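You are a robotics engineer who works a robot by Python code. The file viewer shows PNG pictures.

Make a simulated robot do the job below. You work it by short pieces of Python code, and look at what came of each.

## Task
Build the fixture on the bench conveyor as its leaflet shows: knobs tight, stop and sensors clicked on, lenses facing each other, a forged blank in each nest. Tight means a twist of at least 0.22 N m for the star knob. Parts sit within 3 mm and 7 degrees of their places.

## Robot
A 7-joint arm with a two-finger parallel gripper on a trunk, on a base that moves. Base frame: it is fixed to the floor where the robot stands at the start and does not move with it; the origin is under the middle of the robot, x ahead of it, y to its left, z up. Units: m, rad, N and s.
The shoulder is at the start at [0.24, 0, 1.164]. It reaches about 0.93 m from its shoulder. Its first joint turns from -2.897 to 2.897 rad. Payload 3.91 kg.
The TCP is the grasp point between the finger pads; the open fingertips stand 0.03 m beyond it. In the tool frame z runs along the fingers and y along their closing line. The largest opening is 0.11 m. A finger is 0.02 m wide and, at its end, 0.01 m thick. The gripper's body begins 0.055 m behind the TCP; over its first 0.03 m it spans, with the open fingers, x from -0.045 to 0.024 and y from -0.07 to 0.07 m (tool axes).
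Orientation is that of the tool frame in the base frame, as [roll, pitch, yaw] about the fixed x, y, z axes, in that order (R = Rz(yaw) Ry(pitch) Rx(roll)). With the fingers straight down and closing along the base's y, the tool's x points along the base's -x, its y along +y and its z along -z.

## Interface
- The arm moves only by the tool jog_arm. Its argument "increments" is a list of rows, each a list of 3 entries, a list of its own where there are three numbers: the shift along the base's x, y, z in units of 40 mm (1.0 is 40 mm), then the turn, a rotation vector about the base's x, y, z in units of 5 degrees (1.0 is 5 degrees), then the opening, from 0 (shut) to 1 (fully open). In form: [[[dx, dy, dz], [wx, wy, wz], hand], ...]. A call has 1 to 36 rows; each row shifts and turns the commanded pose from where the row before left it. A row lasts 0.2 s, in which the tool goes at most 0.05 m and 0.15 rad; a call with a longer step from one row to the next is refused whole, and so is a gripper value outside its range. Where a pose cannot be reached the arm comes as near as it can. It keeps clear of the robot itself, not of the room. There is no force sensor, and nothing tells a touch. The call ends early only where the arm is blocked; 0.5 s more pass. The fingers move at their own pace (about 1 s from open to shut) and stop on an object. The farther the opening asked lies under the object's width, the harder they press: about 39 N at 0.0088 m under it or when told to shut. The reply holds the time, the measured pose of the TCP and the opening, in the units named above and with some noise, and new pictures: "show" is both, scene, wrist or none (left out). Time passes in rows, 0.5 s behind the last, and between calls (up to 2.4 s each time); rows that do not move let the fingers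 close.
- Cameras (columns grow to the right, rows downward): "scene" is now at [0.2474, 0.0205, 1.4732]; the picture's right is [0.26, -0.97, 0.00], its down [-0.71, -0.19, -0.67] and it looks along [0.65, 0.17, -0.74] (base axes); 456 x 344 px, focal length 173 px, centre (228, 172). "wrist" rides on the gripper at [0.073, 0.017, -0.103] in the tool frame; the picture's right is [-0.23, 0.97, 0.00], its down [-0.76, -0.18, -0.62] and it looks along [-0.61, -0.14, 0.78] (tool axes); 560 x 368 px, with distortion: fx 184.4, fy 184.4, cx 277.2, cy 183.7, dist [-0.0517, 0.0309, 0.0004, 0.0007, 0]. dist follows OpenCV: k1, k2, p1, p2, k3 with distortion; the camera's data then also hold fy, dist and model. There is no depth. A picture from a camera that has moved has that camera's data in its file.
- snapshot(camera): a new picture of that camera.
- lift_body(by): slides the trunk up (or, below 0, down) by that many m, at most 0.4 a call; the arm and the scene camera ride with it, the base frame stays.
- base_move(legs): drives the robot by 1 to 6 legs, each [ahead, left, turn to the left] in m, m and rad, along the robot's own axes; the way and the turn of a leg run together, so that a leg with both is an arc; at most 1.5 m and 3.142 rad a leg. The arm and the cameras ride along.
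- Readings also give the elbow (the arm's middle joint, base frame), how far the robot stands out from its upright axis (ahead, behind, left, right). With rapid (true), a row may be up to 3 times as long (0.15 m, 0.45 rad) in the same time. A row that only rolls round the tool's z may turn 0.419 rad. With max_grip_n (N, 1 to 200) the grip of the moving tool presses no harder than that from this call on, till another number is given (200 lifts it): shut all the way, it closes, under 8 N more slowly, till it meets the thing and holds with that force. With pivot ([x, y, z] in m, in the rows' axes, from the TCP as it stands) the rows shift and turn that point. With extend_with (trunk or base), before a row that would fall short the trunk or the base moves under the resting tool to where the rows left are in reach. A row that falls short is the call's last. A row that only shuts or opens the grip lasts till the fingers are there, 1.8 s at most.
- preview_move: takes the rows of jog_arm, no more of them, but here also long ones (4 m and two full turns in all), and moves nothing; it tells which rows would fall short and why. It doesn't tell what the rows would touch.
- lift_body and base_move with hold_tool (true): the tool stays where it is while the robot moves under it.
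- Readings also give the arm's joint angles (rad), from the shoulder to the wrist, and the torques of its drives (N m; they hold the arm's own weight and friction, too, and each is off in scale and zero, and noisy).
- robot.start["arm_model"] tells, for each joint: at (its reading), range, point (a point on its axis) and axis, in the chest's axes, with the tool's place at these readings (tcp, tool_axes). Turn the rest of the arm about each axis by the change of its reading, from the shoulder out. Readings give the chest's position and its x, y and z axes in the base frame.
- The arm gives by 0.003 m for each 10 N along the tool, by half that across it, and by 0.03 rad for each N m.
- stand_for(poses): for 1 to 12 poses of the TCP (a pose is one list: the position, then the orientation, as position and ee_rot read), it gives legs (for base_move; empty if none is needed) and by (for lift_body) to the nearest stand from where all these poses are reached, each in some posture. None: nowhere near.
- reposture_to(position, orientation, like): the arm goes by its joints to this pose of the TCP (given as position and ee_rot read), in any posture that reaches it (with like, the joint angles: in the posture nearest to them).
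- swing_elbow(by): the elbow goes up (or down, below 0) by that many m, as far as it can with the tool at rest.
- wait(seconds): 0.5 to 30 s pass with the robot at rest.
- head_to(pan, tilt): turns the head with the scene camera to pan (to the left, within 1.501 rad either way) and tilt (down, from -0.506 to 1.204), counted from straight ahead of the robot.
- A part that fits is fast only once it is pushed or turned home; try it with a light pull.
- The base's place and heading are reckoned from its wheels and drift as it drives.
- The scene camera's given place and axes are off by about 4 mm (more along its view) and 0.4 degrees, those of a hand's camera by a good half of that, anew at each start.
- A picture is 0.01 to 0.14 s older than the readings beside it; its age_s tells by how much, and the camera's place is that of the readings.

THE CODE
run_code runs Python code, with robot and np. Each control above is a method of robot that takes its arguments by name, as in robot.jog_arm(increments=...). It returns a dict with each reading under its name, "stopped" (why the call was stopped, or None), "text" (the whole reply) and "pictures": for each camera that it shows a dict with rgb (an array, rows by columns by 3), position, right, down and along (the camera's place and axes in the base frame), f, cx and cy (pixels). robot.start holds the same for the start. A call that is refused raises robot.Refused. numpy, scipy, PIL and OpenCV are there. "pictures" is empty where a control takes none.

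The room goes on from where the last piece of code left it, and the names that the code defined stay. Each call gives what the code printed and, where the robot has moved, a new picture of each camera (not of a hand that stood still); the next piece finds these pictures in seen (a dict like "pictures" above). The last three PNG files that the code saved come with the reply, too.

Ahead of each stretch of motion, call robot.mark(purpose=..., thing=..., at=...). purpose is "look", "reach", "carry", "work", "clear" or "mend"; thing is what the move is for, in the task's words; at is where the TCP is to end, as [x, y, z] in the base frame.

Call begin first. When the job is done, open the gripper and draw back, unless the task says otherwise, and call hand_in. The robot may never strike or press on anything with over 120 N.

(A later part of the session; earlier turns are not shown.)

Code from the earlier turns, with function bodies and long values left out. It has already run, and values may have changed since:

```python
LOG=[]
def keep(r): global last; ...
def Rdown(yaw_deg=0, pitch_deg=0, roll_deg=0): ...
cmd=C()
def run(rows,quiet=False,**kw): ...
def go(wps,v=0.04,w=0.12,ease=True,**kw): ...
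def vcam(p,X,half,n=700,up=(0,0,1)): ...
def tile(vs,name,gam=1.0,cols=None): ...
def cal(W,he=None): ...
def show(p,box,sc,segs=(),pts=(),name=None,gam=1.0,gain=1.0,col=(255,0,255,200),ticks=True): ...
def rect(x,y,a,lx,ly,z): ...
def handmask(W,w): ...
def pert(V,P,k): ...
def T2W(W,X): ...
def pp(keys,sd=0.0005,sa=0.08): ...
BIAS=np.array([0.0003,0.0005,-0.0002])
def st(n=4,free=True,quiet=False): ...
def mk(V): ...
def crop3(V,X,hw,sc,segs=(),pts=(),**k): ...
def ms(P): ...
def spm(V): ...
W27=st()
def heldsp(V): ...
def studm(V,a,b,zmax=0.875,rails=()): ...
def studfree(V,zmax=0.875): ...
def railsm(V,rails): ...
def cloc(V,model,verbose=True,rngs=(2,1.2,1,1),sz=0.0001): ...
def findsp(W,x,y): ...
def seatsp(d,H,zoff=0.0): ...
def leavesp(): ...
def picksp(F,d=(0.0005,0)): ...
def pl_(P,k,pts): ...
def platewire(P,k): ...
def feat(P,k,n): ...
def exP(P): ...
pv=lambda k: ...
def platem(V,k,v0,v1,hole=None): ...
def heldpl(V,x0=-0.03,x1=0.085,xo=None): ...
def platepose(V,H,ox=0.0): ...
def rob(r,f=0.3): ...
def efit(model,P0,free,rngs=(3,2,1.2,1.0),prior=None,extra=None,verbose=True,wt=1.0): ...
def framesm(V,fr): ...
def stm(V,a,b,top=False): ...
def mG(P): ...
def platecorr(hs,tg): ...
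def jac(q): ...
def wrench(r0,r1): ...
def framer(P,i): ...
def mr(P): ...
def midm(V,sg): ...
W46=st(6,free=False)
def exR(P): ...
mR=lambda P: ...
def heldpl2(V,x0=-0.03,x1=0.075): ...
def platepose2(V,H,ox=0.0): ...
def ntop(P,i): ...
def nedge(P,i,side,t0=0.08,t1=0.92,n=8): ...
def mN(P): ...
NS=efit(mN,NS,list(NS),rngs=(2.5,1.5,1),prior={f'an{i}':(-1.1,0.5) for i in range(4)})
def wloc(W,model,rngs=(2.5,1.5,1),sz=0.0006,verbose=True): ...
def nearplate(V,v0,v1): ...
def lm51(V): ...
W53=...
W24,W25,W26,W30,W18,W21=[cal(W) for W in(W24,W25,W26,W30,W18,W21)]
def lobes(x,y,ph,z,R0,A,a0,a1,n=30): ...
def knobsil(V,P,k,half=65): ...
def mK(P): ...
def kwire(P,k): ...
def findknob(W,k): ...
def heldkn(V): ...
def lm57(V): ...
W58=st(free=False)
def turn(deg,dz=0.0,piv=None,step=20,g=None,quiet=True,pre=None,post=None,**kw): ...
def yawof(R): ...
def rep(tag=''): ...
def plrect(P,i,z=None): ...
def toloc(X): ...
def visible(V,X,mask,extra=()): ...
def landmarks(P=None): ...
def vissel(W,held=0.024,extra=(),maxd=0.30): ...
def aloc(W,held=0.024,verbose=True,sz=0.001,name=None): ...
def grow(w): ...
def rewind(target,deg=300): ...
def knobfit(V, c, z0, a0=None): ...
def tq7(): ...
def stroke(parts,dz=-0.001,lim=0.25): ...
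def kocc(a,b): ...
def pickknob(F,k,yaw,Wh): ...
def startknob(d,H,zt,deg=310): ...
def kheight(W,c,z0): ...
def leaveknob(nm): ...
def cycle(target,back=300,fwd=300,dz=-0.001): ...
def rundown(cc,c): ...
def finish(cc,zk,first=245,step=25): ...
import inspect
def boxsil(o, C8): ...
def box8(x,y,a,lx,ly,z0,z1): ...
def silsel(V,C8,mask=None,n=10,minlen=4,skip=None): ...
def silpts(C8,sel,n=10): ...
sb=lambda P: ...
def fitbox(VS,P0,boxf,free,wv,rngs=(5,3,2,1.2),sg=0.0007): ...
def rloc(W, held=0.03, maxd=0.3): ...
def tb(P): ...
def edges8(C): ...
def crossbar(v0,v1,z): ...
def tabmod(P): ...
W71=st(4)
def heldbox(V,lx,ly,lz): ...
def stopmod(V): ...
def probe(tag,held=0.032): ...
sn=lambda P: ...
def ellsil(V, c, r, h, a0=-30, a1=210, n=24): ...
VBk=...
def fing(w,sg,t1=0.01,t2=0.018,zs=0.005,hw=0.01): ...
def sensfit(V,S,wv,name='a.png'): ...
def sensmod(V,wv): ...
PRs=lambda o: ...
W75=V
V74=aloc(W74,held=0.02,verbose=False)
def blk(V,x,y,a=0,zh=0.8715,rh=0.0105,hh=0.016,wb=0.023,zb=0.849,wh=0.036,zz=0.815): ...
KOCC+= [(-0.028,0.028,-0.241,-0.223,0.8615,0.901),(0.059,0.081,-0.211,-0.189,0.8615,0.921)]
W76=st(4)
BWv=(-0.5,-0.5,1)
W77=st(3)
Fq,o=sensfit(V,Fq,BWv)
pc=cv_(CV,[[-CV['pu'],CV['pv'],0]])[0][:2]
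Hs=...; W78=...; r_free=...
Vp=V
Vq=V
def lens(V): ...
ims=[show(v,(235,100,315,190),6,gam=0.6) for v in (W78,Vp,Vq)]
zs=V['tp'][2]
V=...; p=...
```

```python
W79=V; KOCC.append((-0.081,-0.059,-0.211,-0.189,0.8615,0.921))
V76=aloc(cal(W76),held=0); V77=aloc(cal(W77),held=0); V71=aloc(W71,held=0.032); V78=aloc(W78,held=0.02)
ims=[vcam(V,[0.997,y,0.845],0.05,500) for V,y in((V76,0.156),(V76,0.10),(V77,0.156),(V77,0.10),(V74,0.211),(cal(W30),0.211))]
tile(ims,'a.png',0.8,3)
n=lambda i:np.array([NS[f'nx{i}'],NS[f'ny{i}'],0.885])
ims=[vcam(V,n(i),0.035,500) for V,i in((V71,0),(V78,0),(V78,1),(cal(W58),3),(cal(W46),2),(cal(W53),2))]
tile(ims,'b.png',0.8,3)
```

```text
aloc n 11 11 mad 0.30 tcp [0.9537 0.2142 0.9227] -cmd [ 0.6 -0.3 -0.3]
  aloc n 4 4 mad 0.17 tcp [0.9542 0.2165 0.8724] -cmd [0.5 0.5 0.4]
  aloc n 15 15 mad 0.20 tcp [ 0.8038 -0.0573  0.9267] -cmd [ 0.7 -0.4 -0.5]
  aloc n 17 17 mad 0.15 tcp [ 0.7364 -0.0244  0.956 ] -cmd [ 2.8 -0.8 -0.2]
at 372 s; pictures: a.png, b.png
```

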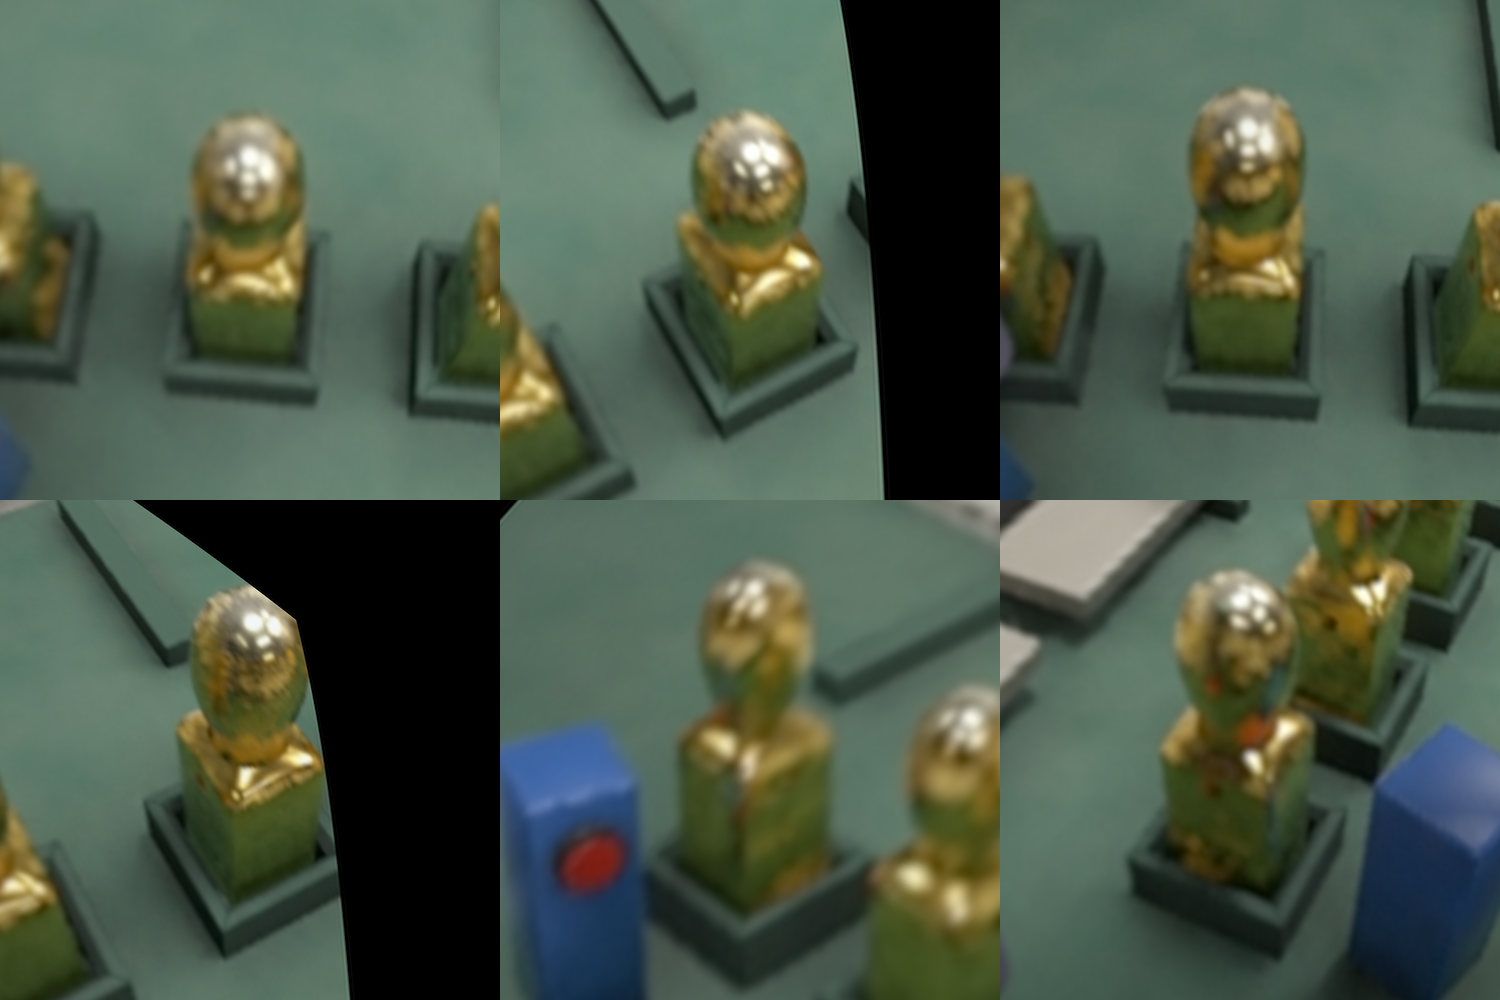

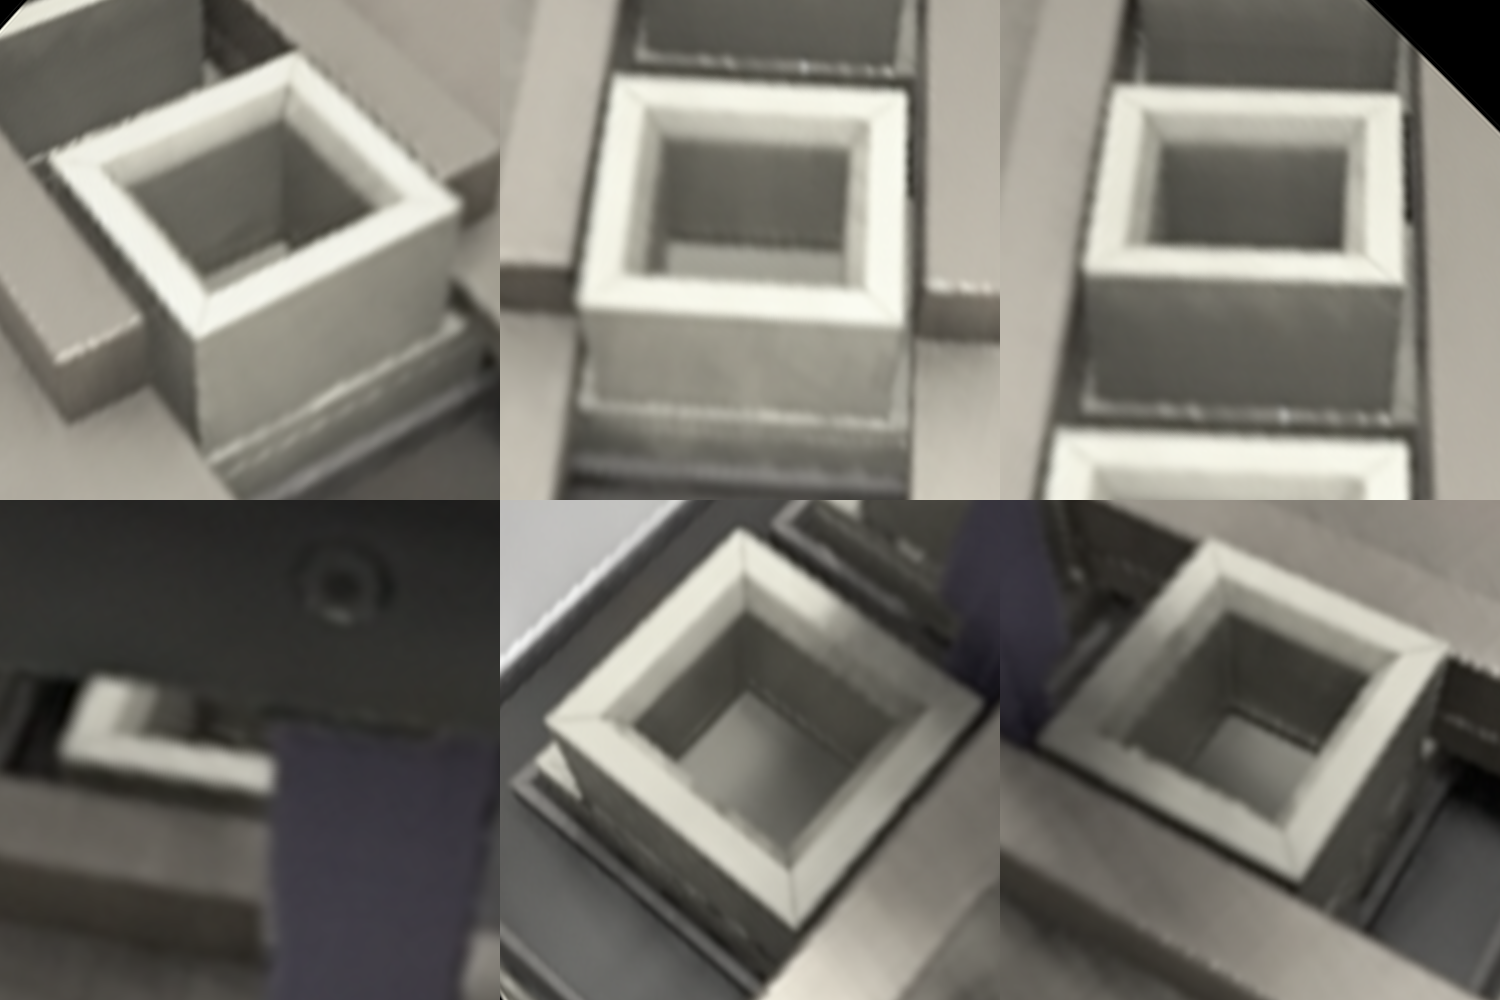

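```python
V46=rloc(W46,held=0.03); V53=rloc(W53,held=0.03)
def pk(P,i,z,dx=0): return rect(NS[f'nx{i}'],NS[f'ny{i}'],NS[f'an{i}'],P['px']+dx,P['py']+dx,z)
PK={'px':0.0275,'py':0.0245,'zc':0.892,'zf':0.868,'dt':0.006}
def pkdraw(P,i): return [pk(P,i,P['zc'])[[0,1,2,3,0]],pk(P,i,P['zf'])[[0,1,2,3,0]],pk(P,i,NS['nz'],P['dt'])[[0,1,2,3,0]],ntop(NS,i)[[0,1,2,3,0]]]
ims=[show(vcam(V,n(i),0.035,500),(0,0,500,500),1,pkdraw(PK,i),gam=0.8) for V,i in((V71,0),(V78,0),(V78,1),(V74,0),(V46,2),(V53,2))]
tile(ims,'b.png',1,3)
def blk(V,x,y,a=-1,zh=0.8715,rh=0.0105,hh=0.016,bx=0.0245,by=0.0215,zb=0.848,hx=0.036,hy=0.033,zz=0.815):
    return [ellsil(V,np.array([x,y,zh]),rh,hh,-20,200)]+edges8(box8(x,y,a,bx,by,0.815,zb))+[rect(x,y,a,hx,hy,zz)[[0,1,2,3,0]]]
ims=[show(vcam(V,[0.997,y,0.845],0.05,500),(0,0,500,500),1,blk(V,x,y),gam=0.8) for V,x,y in((V76,0.997,0.156),(V76,0.996,0.1005),(V77,0.997,0.156),(V77,0.996,0.1005),(V74,0.998,0.211),(cal(W30),0.998,0.211))]
tile(ims,'a.png',1,3)
```

```text
0 [0. 0. 0.]
1 [-0.2  0.  -0. ]
at 372 s; pictures: b.png, a.png
```

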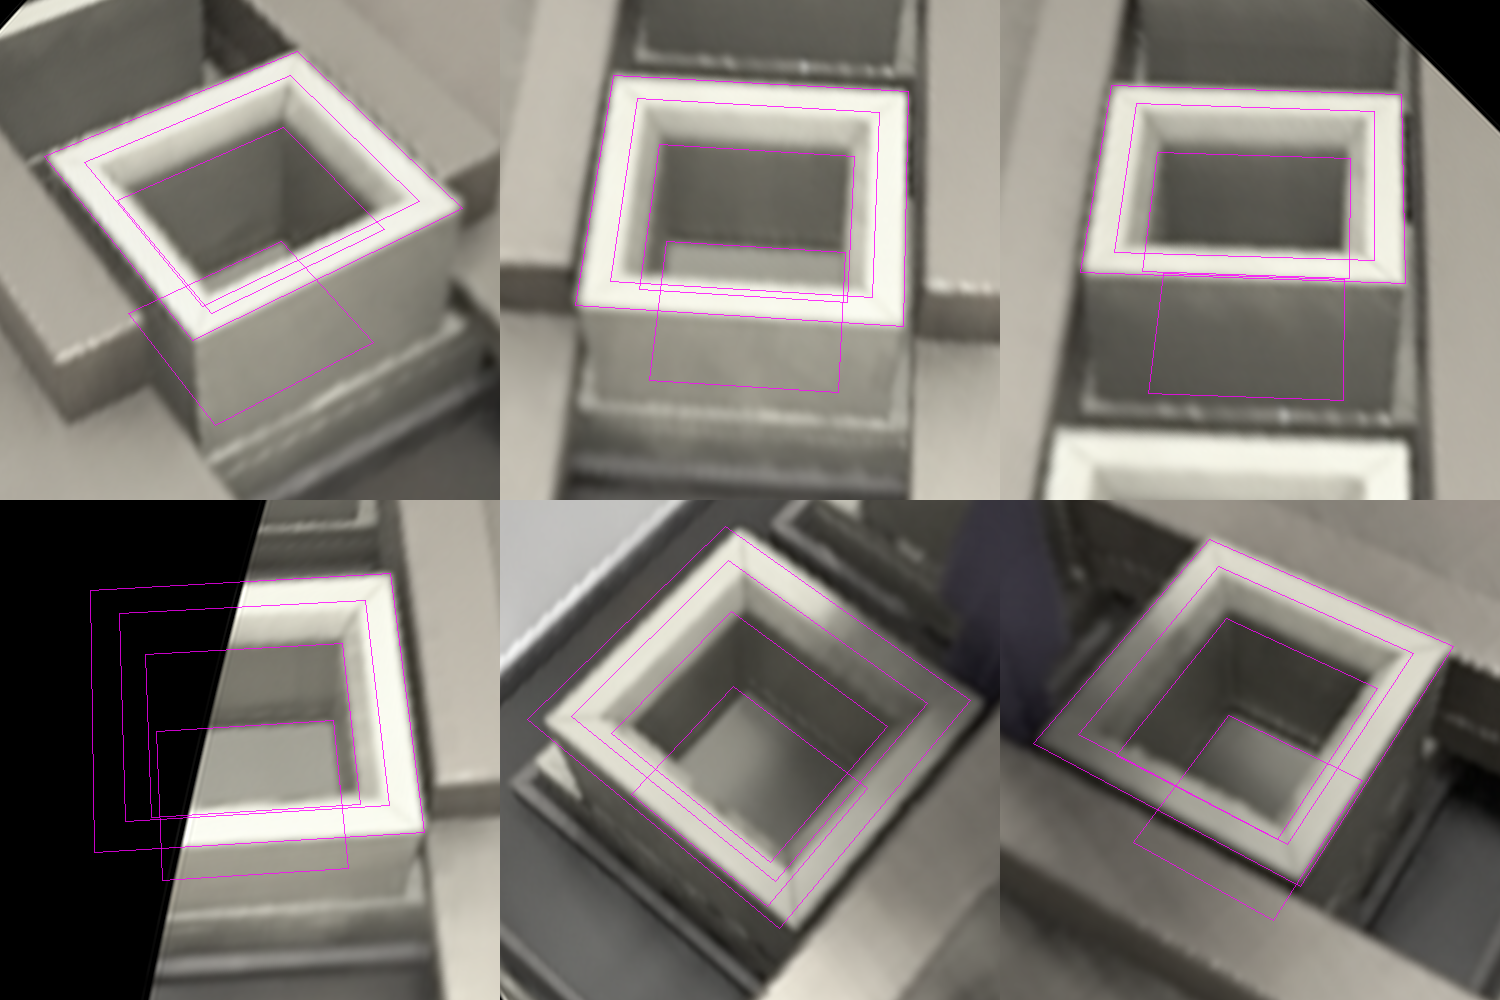

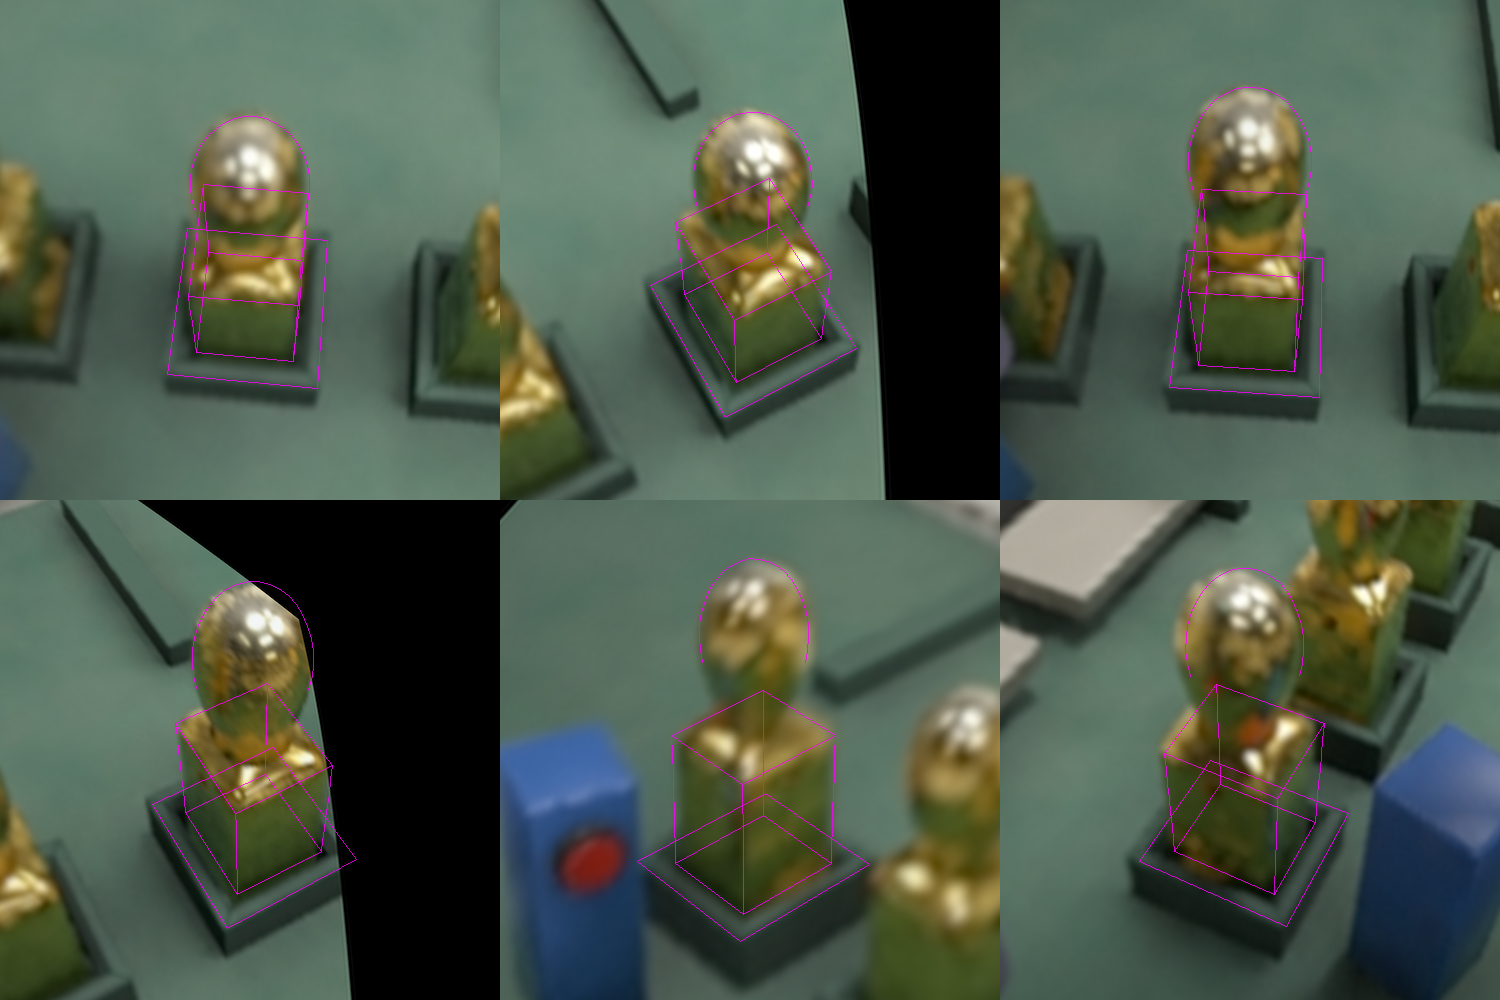

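```python
HB={'x0':0.9955,'y0':0.0455,'ar':-0.5,'pitch':0.0552,'ah':0.,'hx':0.036,'hy':0.033,'zz':0.815,'bx':0.025,'by':0.022}
def bcen(P,k): return np.array([P['x0'],P['y0']])+k*P['pitch']*np.array([-np.sin(np.radians(P['ar'])),np.cos(np.radians(P['ar']))])
def hbox(P,k): c_=bcen(P,k); return box8(c_[0],c_[1],P['ah'],P['hx'],P['hy'],0.801,P['zz'])
def occl(V,pts,boxes):
    o_=V['position']; bad=np.zeros(len(pts),bool); d_=o_-pts
    for lo,hi in boxes:
        with np.errstate(divide='ignore',invalid='ignore'):
            t1=(np.array(lo)-pts)/d_; t2=(np.array(hi)-pts)/d_
        tn=np.minimum(t1,t2).max(1); tf=np.maximum(t1,t2).min(1); bad|=tf>np.maximum(tn,0.002)
    return bad
def blboxes(P,ks=range(4),blue=True):
    out=[((*(bcen(P,k)-[0.0145,0.013]),0.815),(*(bcen(P,k)+[0.0145,0.013]),0.889)) for k in ks]
    if blue: out.append(((0.937,0.197,0.80),(0.971,0.232,0.862)))
    out.append(((0.72,0.0,0.80),(0.903,0.42,0.884)))
    return out
VH=[V76,V77,V74,W75,VBk[2],cal(W27),cal(W30)]
def hsel(V,P,k,**kw):
    others=[((*(bcen(P,j)-[0.019,0.0175]),0.801),(*(bcen(P,j)+[0.019,0.0175]),0.816)) for j in range(4) if j!=k]
    return silsel(V,hbox(P,k),handmask(V,V['raw']['open']),skip=lambda s:occl(V,s,blboxes(P,**kw)+others),minlen=2.5)
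P=dict(HB); PR=pp([str(i) for i in range(len(VH))],0.0005,0.05); P.update({k:0. for k in PR})
for rg in((2.5,1.5),(1.2,1)):
    sels=[[hsel(V,P,k) for k in range(4)] for V in VH]
    mod=lambda Q:[(pert(V,Q,str(i)),s) for i,V in enumerate(VH) for k in range(4) for s in silpts(hbox(Q,k),sels[i][k])]
    P=efit(mod,P,['x0','y0','ar','pitch','ah','hx','hy','zz']+list(PR),rngs=rg,prior=PR)
HB=P; print([bcen(HB,k).round(4) for k in range(4)])
ims=[show(vcam(pert(VH[i],HB,str(i)),[*bcen(HB,k),0.84],0.05,400),(0,0,400,400),1,silpts(hbox(HB,k),sels[i][k])+blk(pert(VH[i],HB,str(i)),*bcen(HB,k),a=HB['ah'],bx=0.025,by=0.022)[:-1],gam=0.8) for i,k in((0,1),(0,2),(1,1),(1,2),(2,0),(2,1),(2,2),(2,3),(4,0),(4,1),(6,3),(5,2))]
tile(ims,'a.png',1,4)
```

```text
rms 0.15 n 670 | x0 0.9951(0.3), y0 0.0443(0.2), ar -1.11(0.05), pitch 0.0559(0.1), ah -0.65(0.13), hx 0.0367(0.1), hy 0.0343(0.1), zz 0.8003(1.3)
rms 0.14 n 410 | x0 0.9964(0.3), y0 0.0440(0.3), ar -1.09(0.06), pitch 0.0560(0.1), ah -0.94(0.18), hx 0.0391(0.4), hy 0.0346(0.1), zz 0.8006(0.3)
[array([0.9964, 0.044 ]), array([0.9975, 0.1   ]), array([0.9985, 0.1559]), array([0.9996, 0.2119])]
at 372 s; pictures: a.png
```

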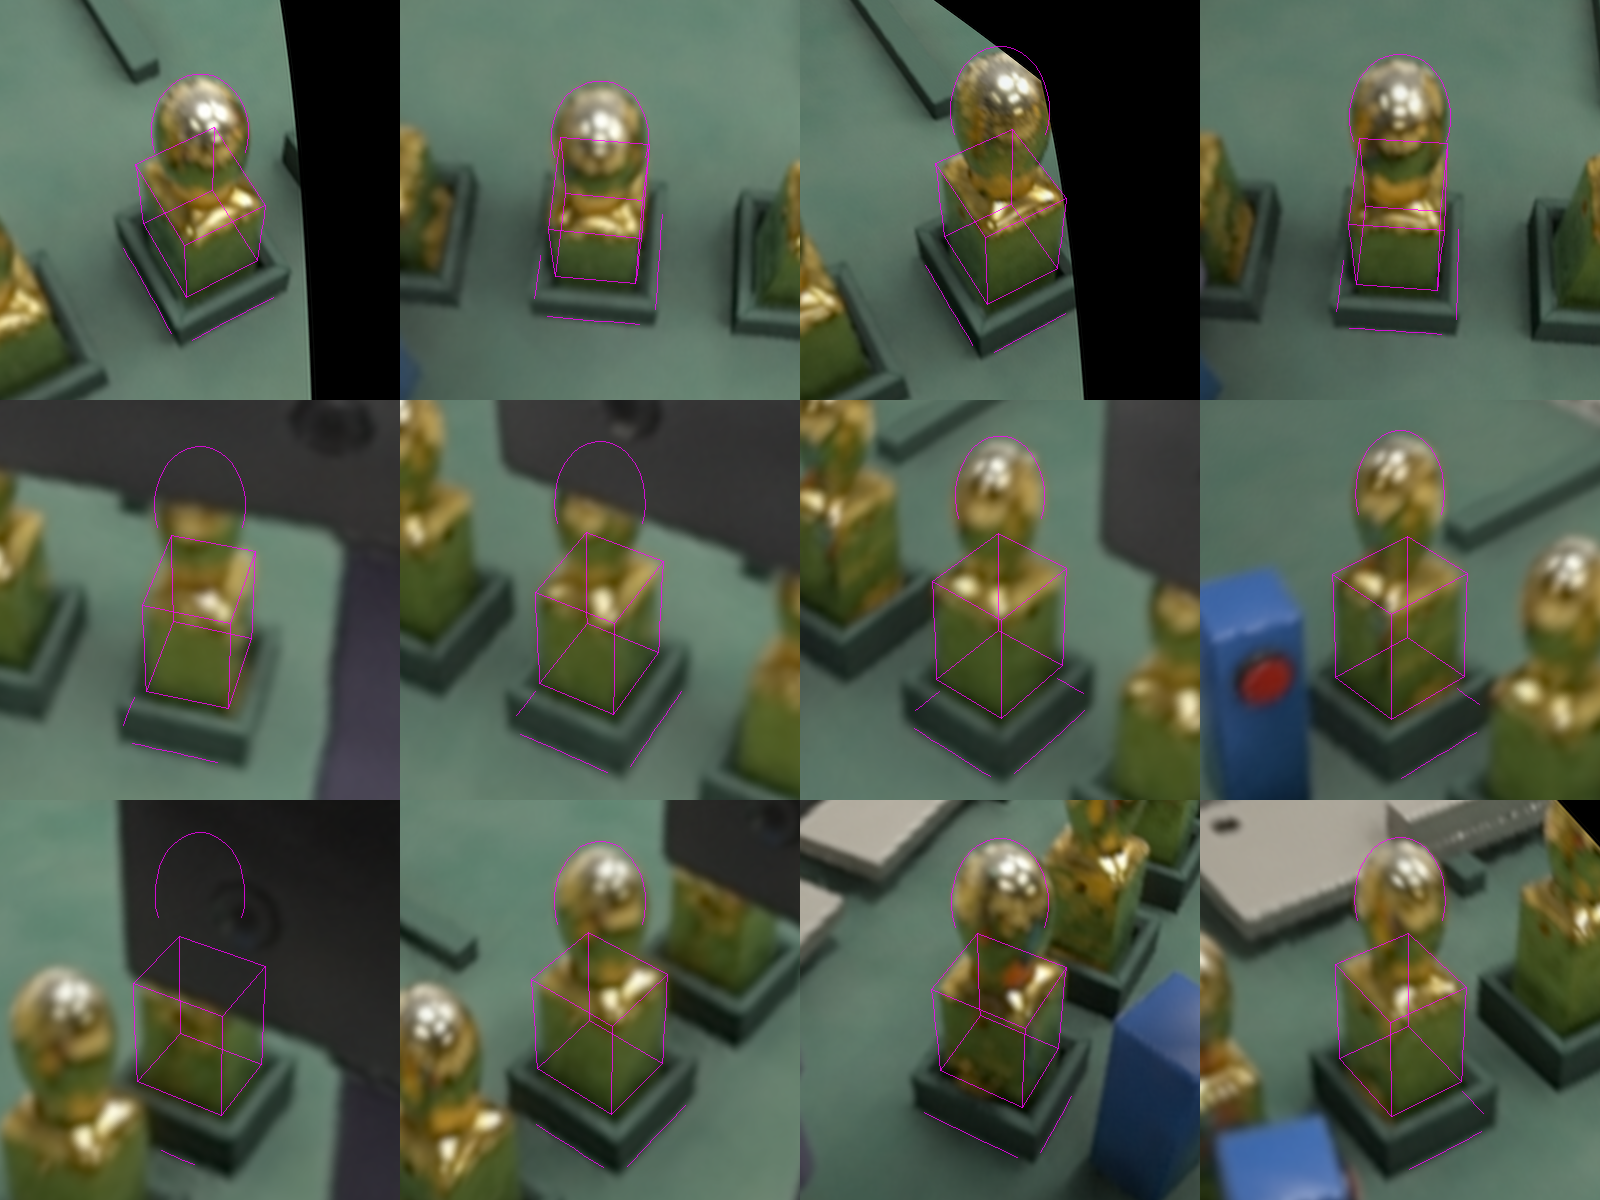

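```python
HB.update(x0=0.9955,y0=0.0443,ar=-1.1,pitch=0.056,ah=-1.1,zz=0.815,hx=0.0373,hy=0.0343)
robot.mark(purpose='clear',thing='blue sensor',at=[float(p[0]),float(p[1]),0.965])
run([[[0,0,-0.0016/0.04],[0,0,0],0.0],grow(0.032)],quiet=True)
go([([*p,0.964],None,0.033)],v=0.02,quiet=True)
Rb=Rdown(178.9); tg=np.array([*bcen(HB,0),0.868])-BIAS
robot.mark(purpose='reach',thing='first forged blank',at=tg.tolist())
wps=[([0.76,-0.012,0.972],Rb,0.036),([0.92,0.035,0.968],Rb,0.038),([0.985,tg[1],0.945],Rb),([tg[0],tg[1],0.922],Rb,None,0.03),(tg,Rb,None,0.016)]
go(wps,v=0.045); W80=st(4); V=aloc(W80,held=0.02,name='b.png')
show(V,(190,70,370,230),6,blk(V,*bcen(HB,0),a=-1.1,bx=0.025,by=0.022,hx=0.0373,hy=0.0343),name='a.png',gam=0.8)
show(V,(220,90,340,210),8,name='c.png',gam=0.7)
```

```text
t 376.5 pos [0.9958 0.0435 0.8689] err mm [ 0.6 -0.3  0.7] rot err deg [ 0.02 -0.    0.13] open 0.0365
   q [1.075, 1.415, -1.625, 1.566, 1.415, -1.517, -2.628] tq [-0.79, 14.9, 9.66, 1.02, -0.03, 0.02, 0.07] elb [0.6637, -0.0971, 1.1005] chz 1.1577
est [0.9957 0.0437 0.8687] cam-cmd [ 0.6 -0.8  1.1] read-cmd [ 0.6 -0.3  0.7] rot [0.05 0.03 0.14]
  aloc n 0 0 mad nan tcp [0.9957 0.0437 0.8687] -cmd [ 0.5 -0.1  0.5]
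at 377 s; pictures: scene, wrist, b.png, a.png, c.png
```

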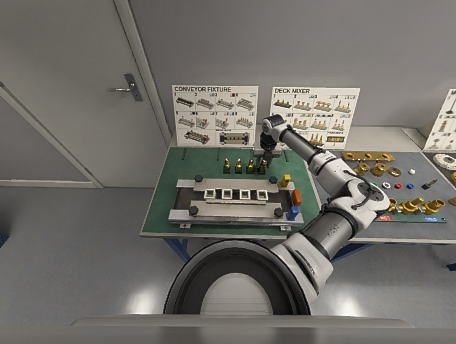

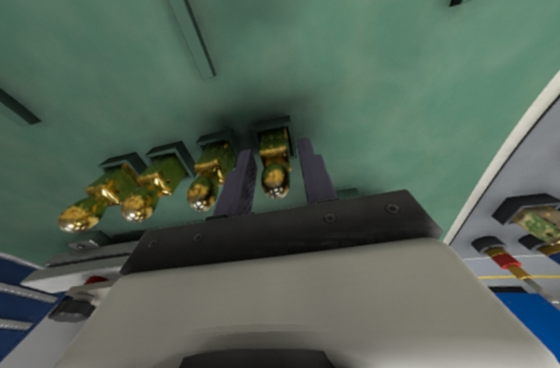

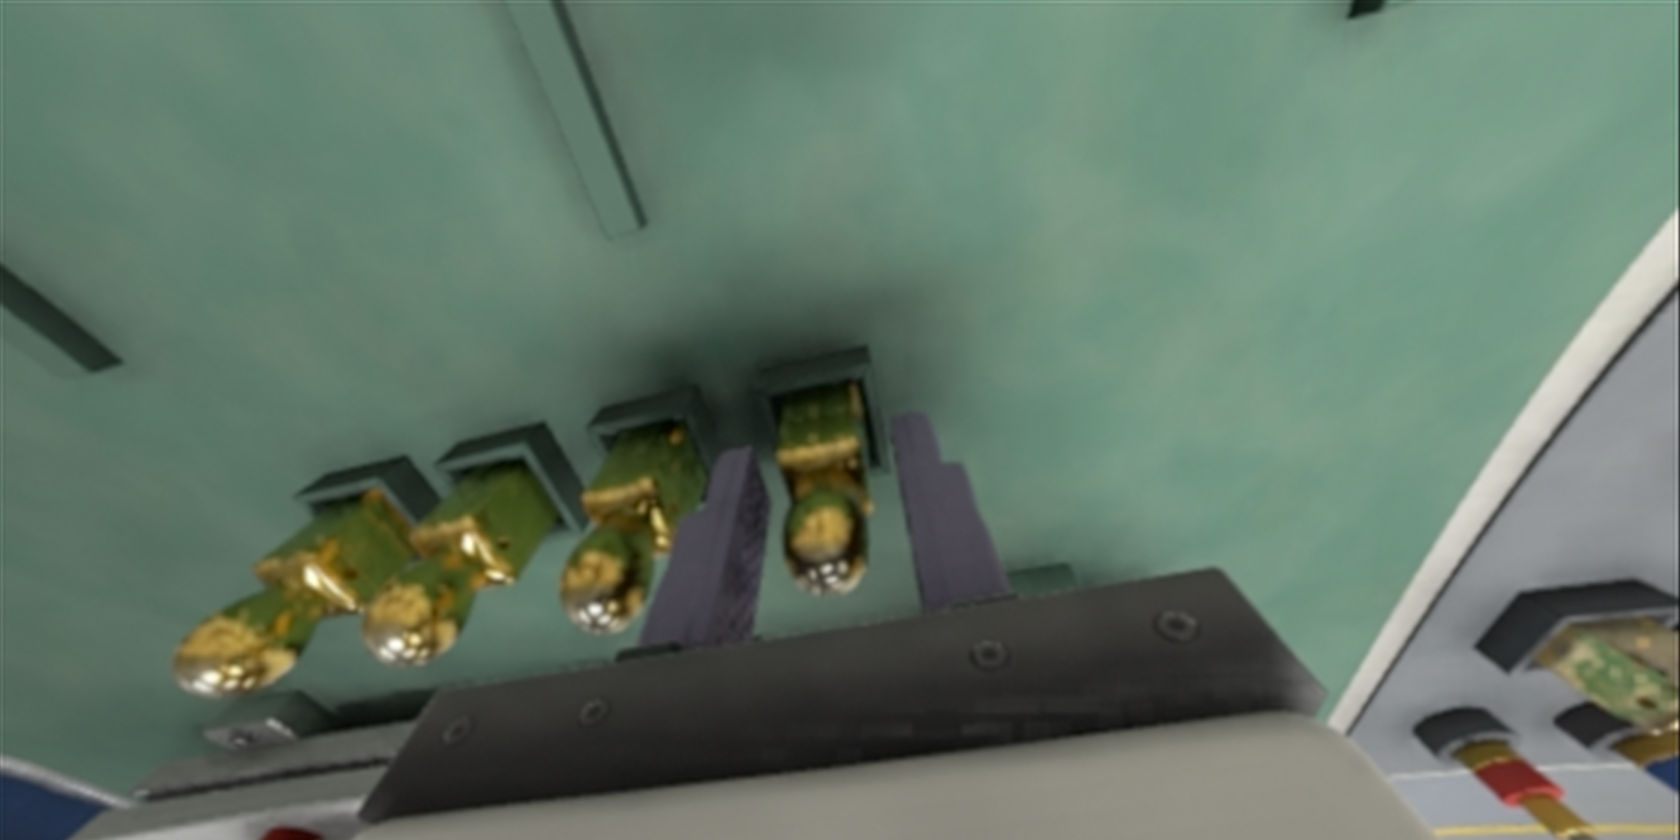

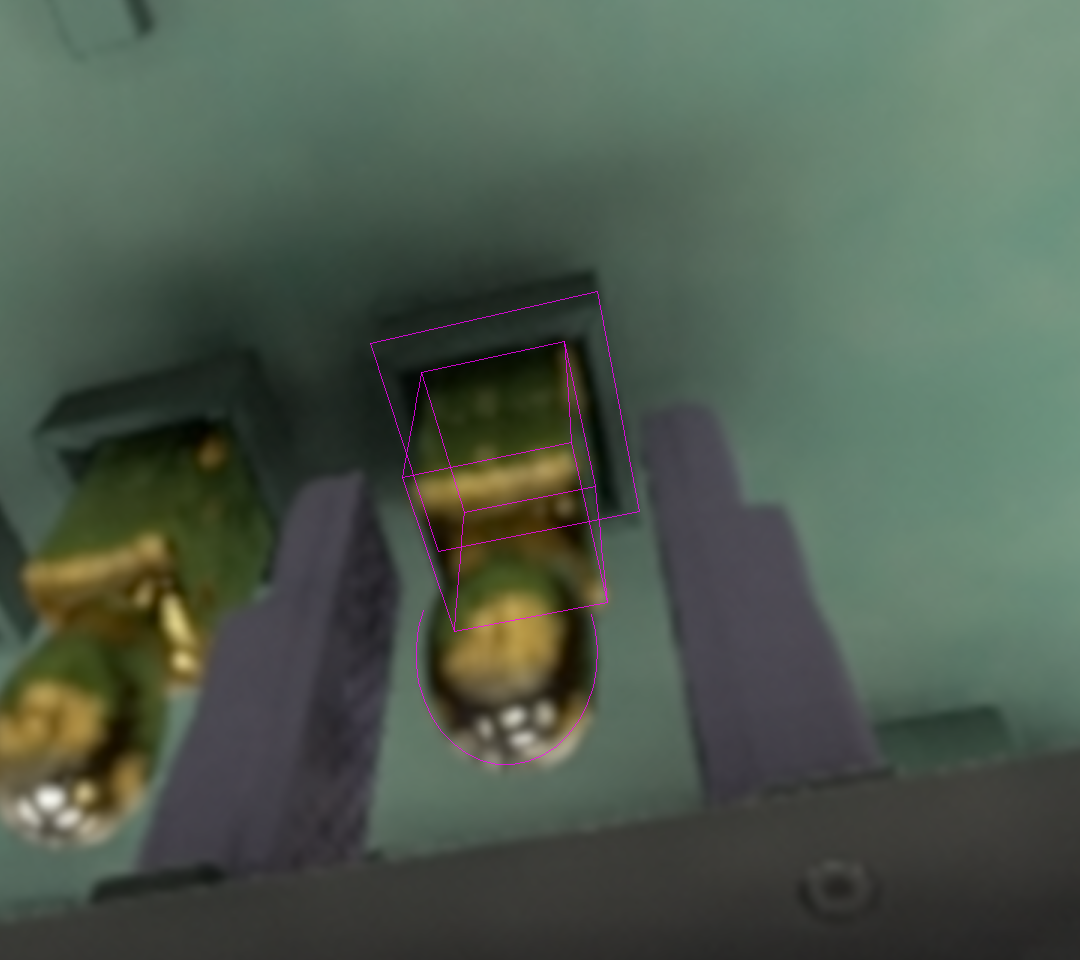

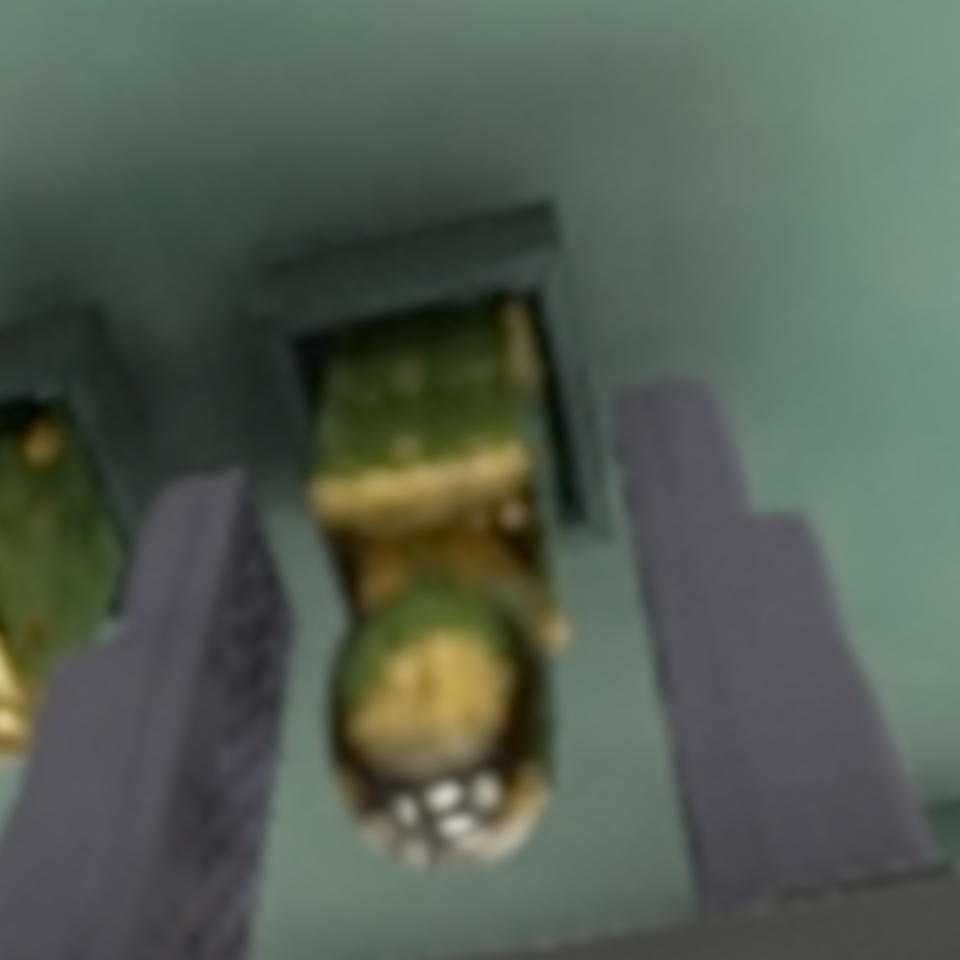

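```python
def carryblank(i,nm,off=(0,0)):
    global r_free
    run([grow(0.0)],quiet=True); print('open',last['opening'])
    nc=np.array([NS[f'nx{i}'],NS[f'ny{i}']]); p=cmd.p.copy(); h=np.array([*(nc+off),0.973])-BIAS
    robot.mark(purpose='carry',thing=nm,at=[float(nc[0]),float(nc[1]),0.936])
    f=lambda t,z:[p[0]+t*(h[0]-p[0]),p[1]+t*(h[1]-p[1]),z]
    go([([p[0],p[1],0.895],None,None,0.018),(f(0.02,0.94),None,None,0.035),(f(0.22,0.978),None),(f(0.45,0.988),None),(f(0.9,0.988),None),(f(1,0.981),None,None,0.025),(h,None,None,0.015)],v=0.04)
    W=st(4); r_free=last; return W,nc
W81,nc=carryblank(0,'first forged blank'); V=aloc(W81,held=0.022,name='b.png')
zb=W80['tp'][2]-0.801
def heldblank(V,P): return T2W(V,box8(P['ox'],P['oy'],0,0.025,0.022,P['zb'],P['zb']-0.047))
Hb={'ox':0.,'oy':0.,'zb':zb}
show(V,(220,90,340,210),8,edges8(heldblank(V,Hb))+pkdraw(PK,0)[:1]+pkdraw(PK,0)[3:],name='a.png',gam=0.7)
show(V,(220,90,340,210),8,name='c.png',gam=0.7)
print(nc-heldblank(V,Hb)[:4,:2].mean(0))
```

```text
open 0.0216
t 380.0 pos [0.8054 0.0746 0.9758] err mm [ 0.3 -1.3  2.6] rot err deg [-0.09  0.    0.13] open 0.0216
   q [1.482, 1.504, -1.492, 2.286, 1.571, -1.674, -2.325] tq [-1.6, 10.54, 9.49, -0.25, 0.04, 0.01, 0.04] elb [0.5301, -0.1541, 1.1413] chz 1.165
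est [0.8054 0.0755 0.9745] cam-cmd [ 0.3 -0.8  2. ] read-cmd [ 0.3 -1.3  2.6] rot [-0.06 -0.    0.16]
  aloc n 27 27 mad 0.20 tcp [0.8061 0.0754 0.9745] -cmd [ 1.  -0.5  1.3]
[-0.0007  0.0011]
at 380 s; pictures: scene, wrist, b.png, a.png, c.png
```

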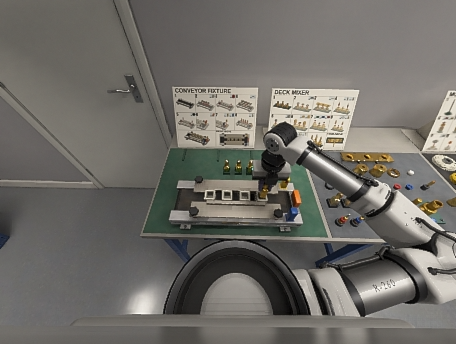

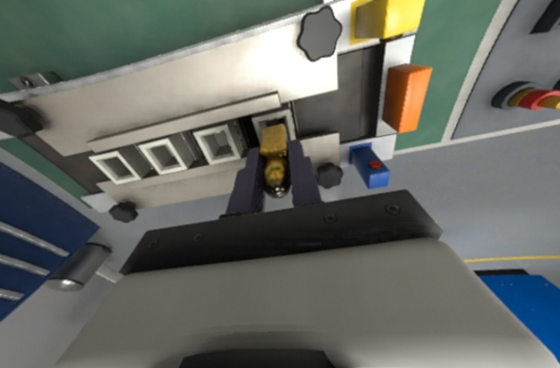

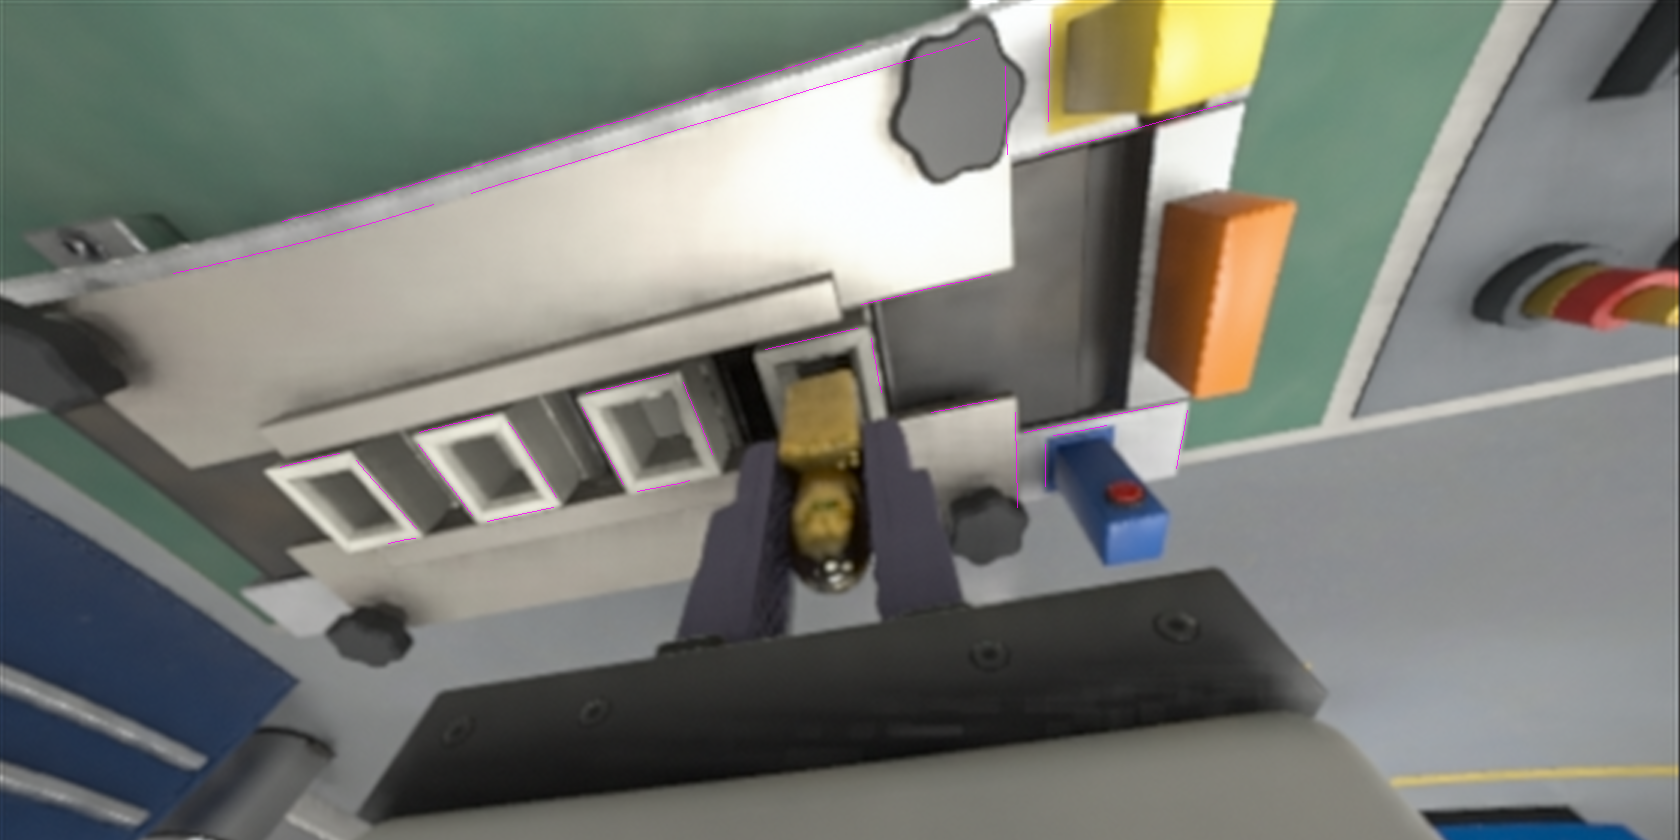

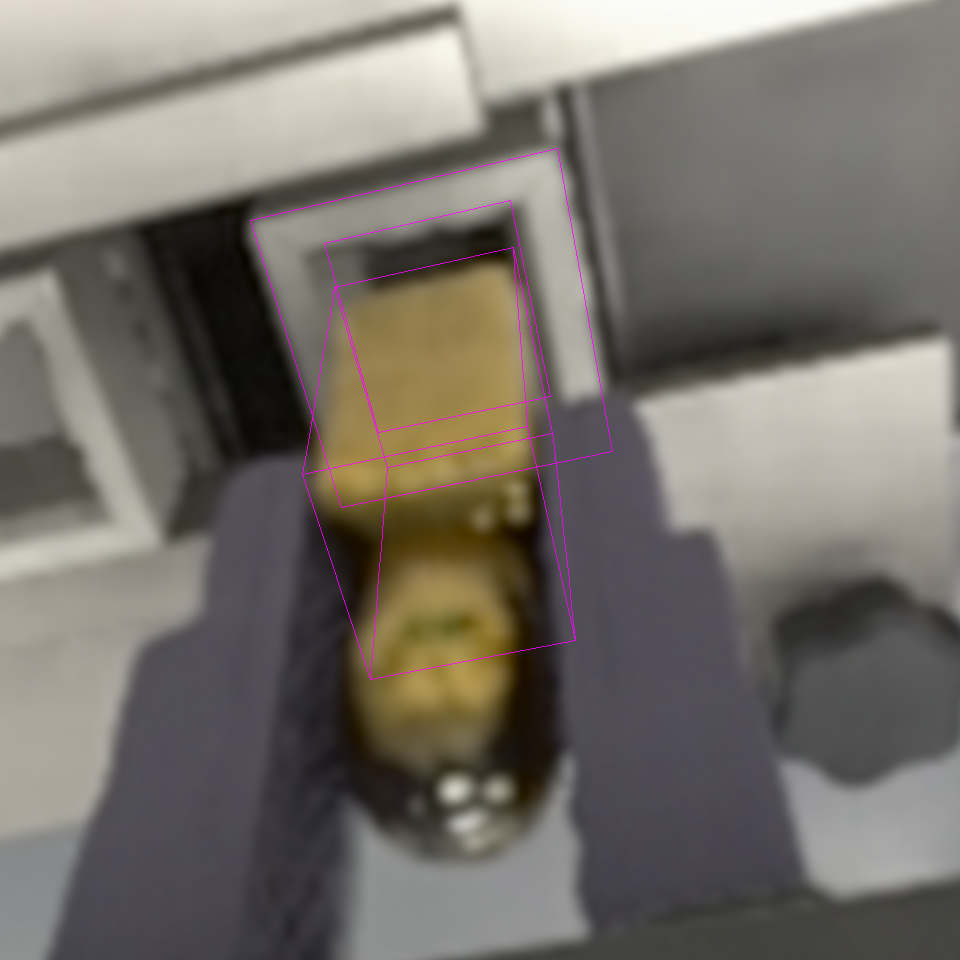

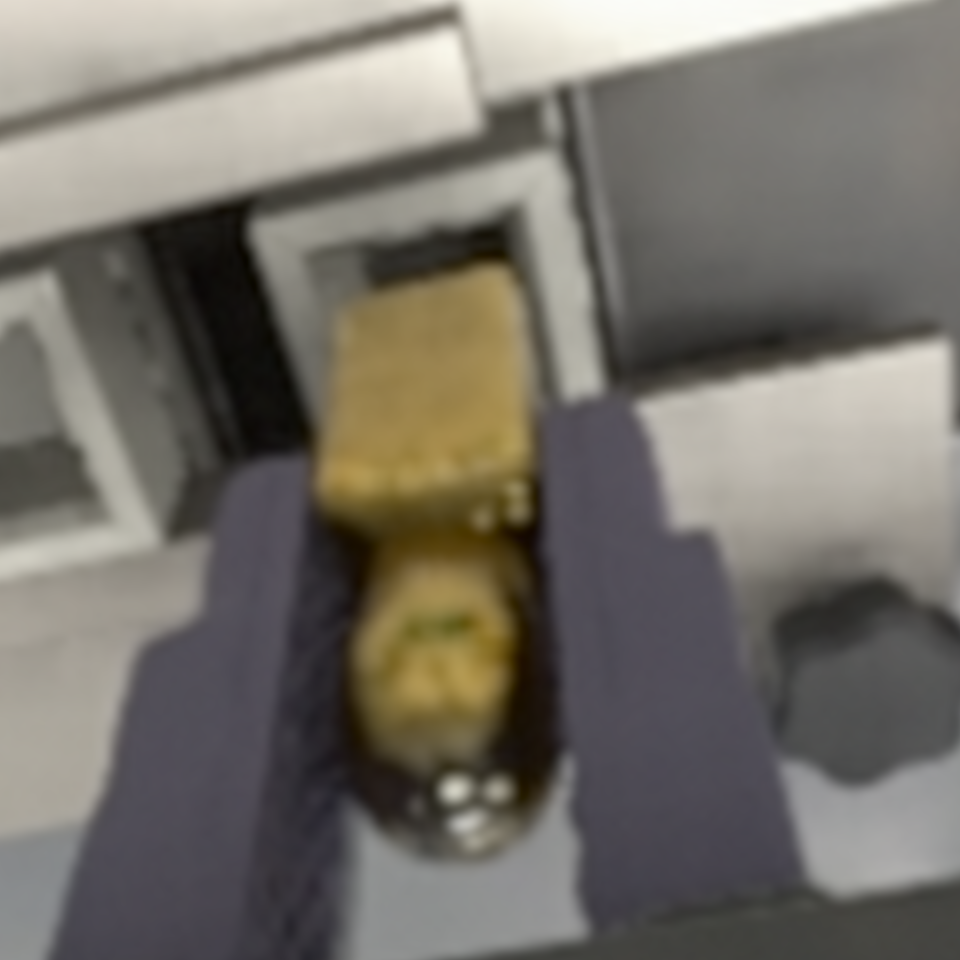

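```python
p=cmd.p[:2]+[-0.0002,0.0008]
go([([*p,0.967],None,None,0.005),([*p,0.955],None,None,0.005),([*p,0.9335],None,None,0.007)],quiet=True)
V=probe('seat',0.022)
show(V,(220,90,340,210),8,edges8(heldblank(V,Hb))+pkdraw(PK,0)[:1]+pkdraw(PK,0)[3:],name='a.png',gam=0.7)
```

```text
seat t 381.8 yaw 178.9 tcp [0.8051 0.0756 0.9363] err [ 0.2 -1.1  2.8] rot [-0.1   0.03  0.15] q7 -2.332 tq [-0.52, 9.81, 6.93, 0.83, -0.02, -0.09, 0.08] open 0.0216
  aloc n 26 26 mad 0.20 tcp [0.8071 0.0768 0.9358] -cmd [2.3 0.1 2.3]
   F [ 6.8   0.65  7.37 -0.    1.36  0.04]
at 382 s; pictures: scene, wrist, a.png
```

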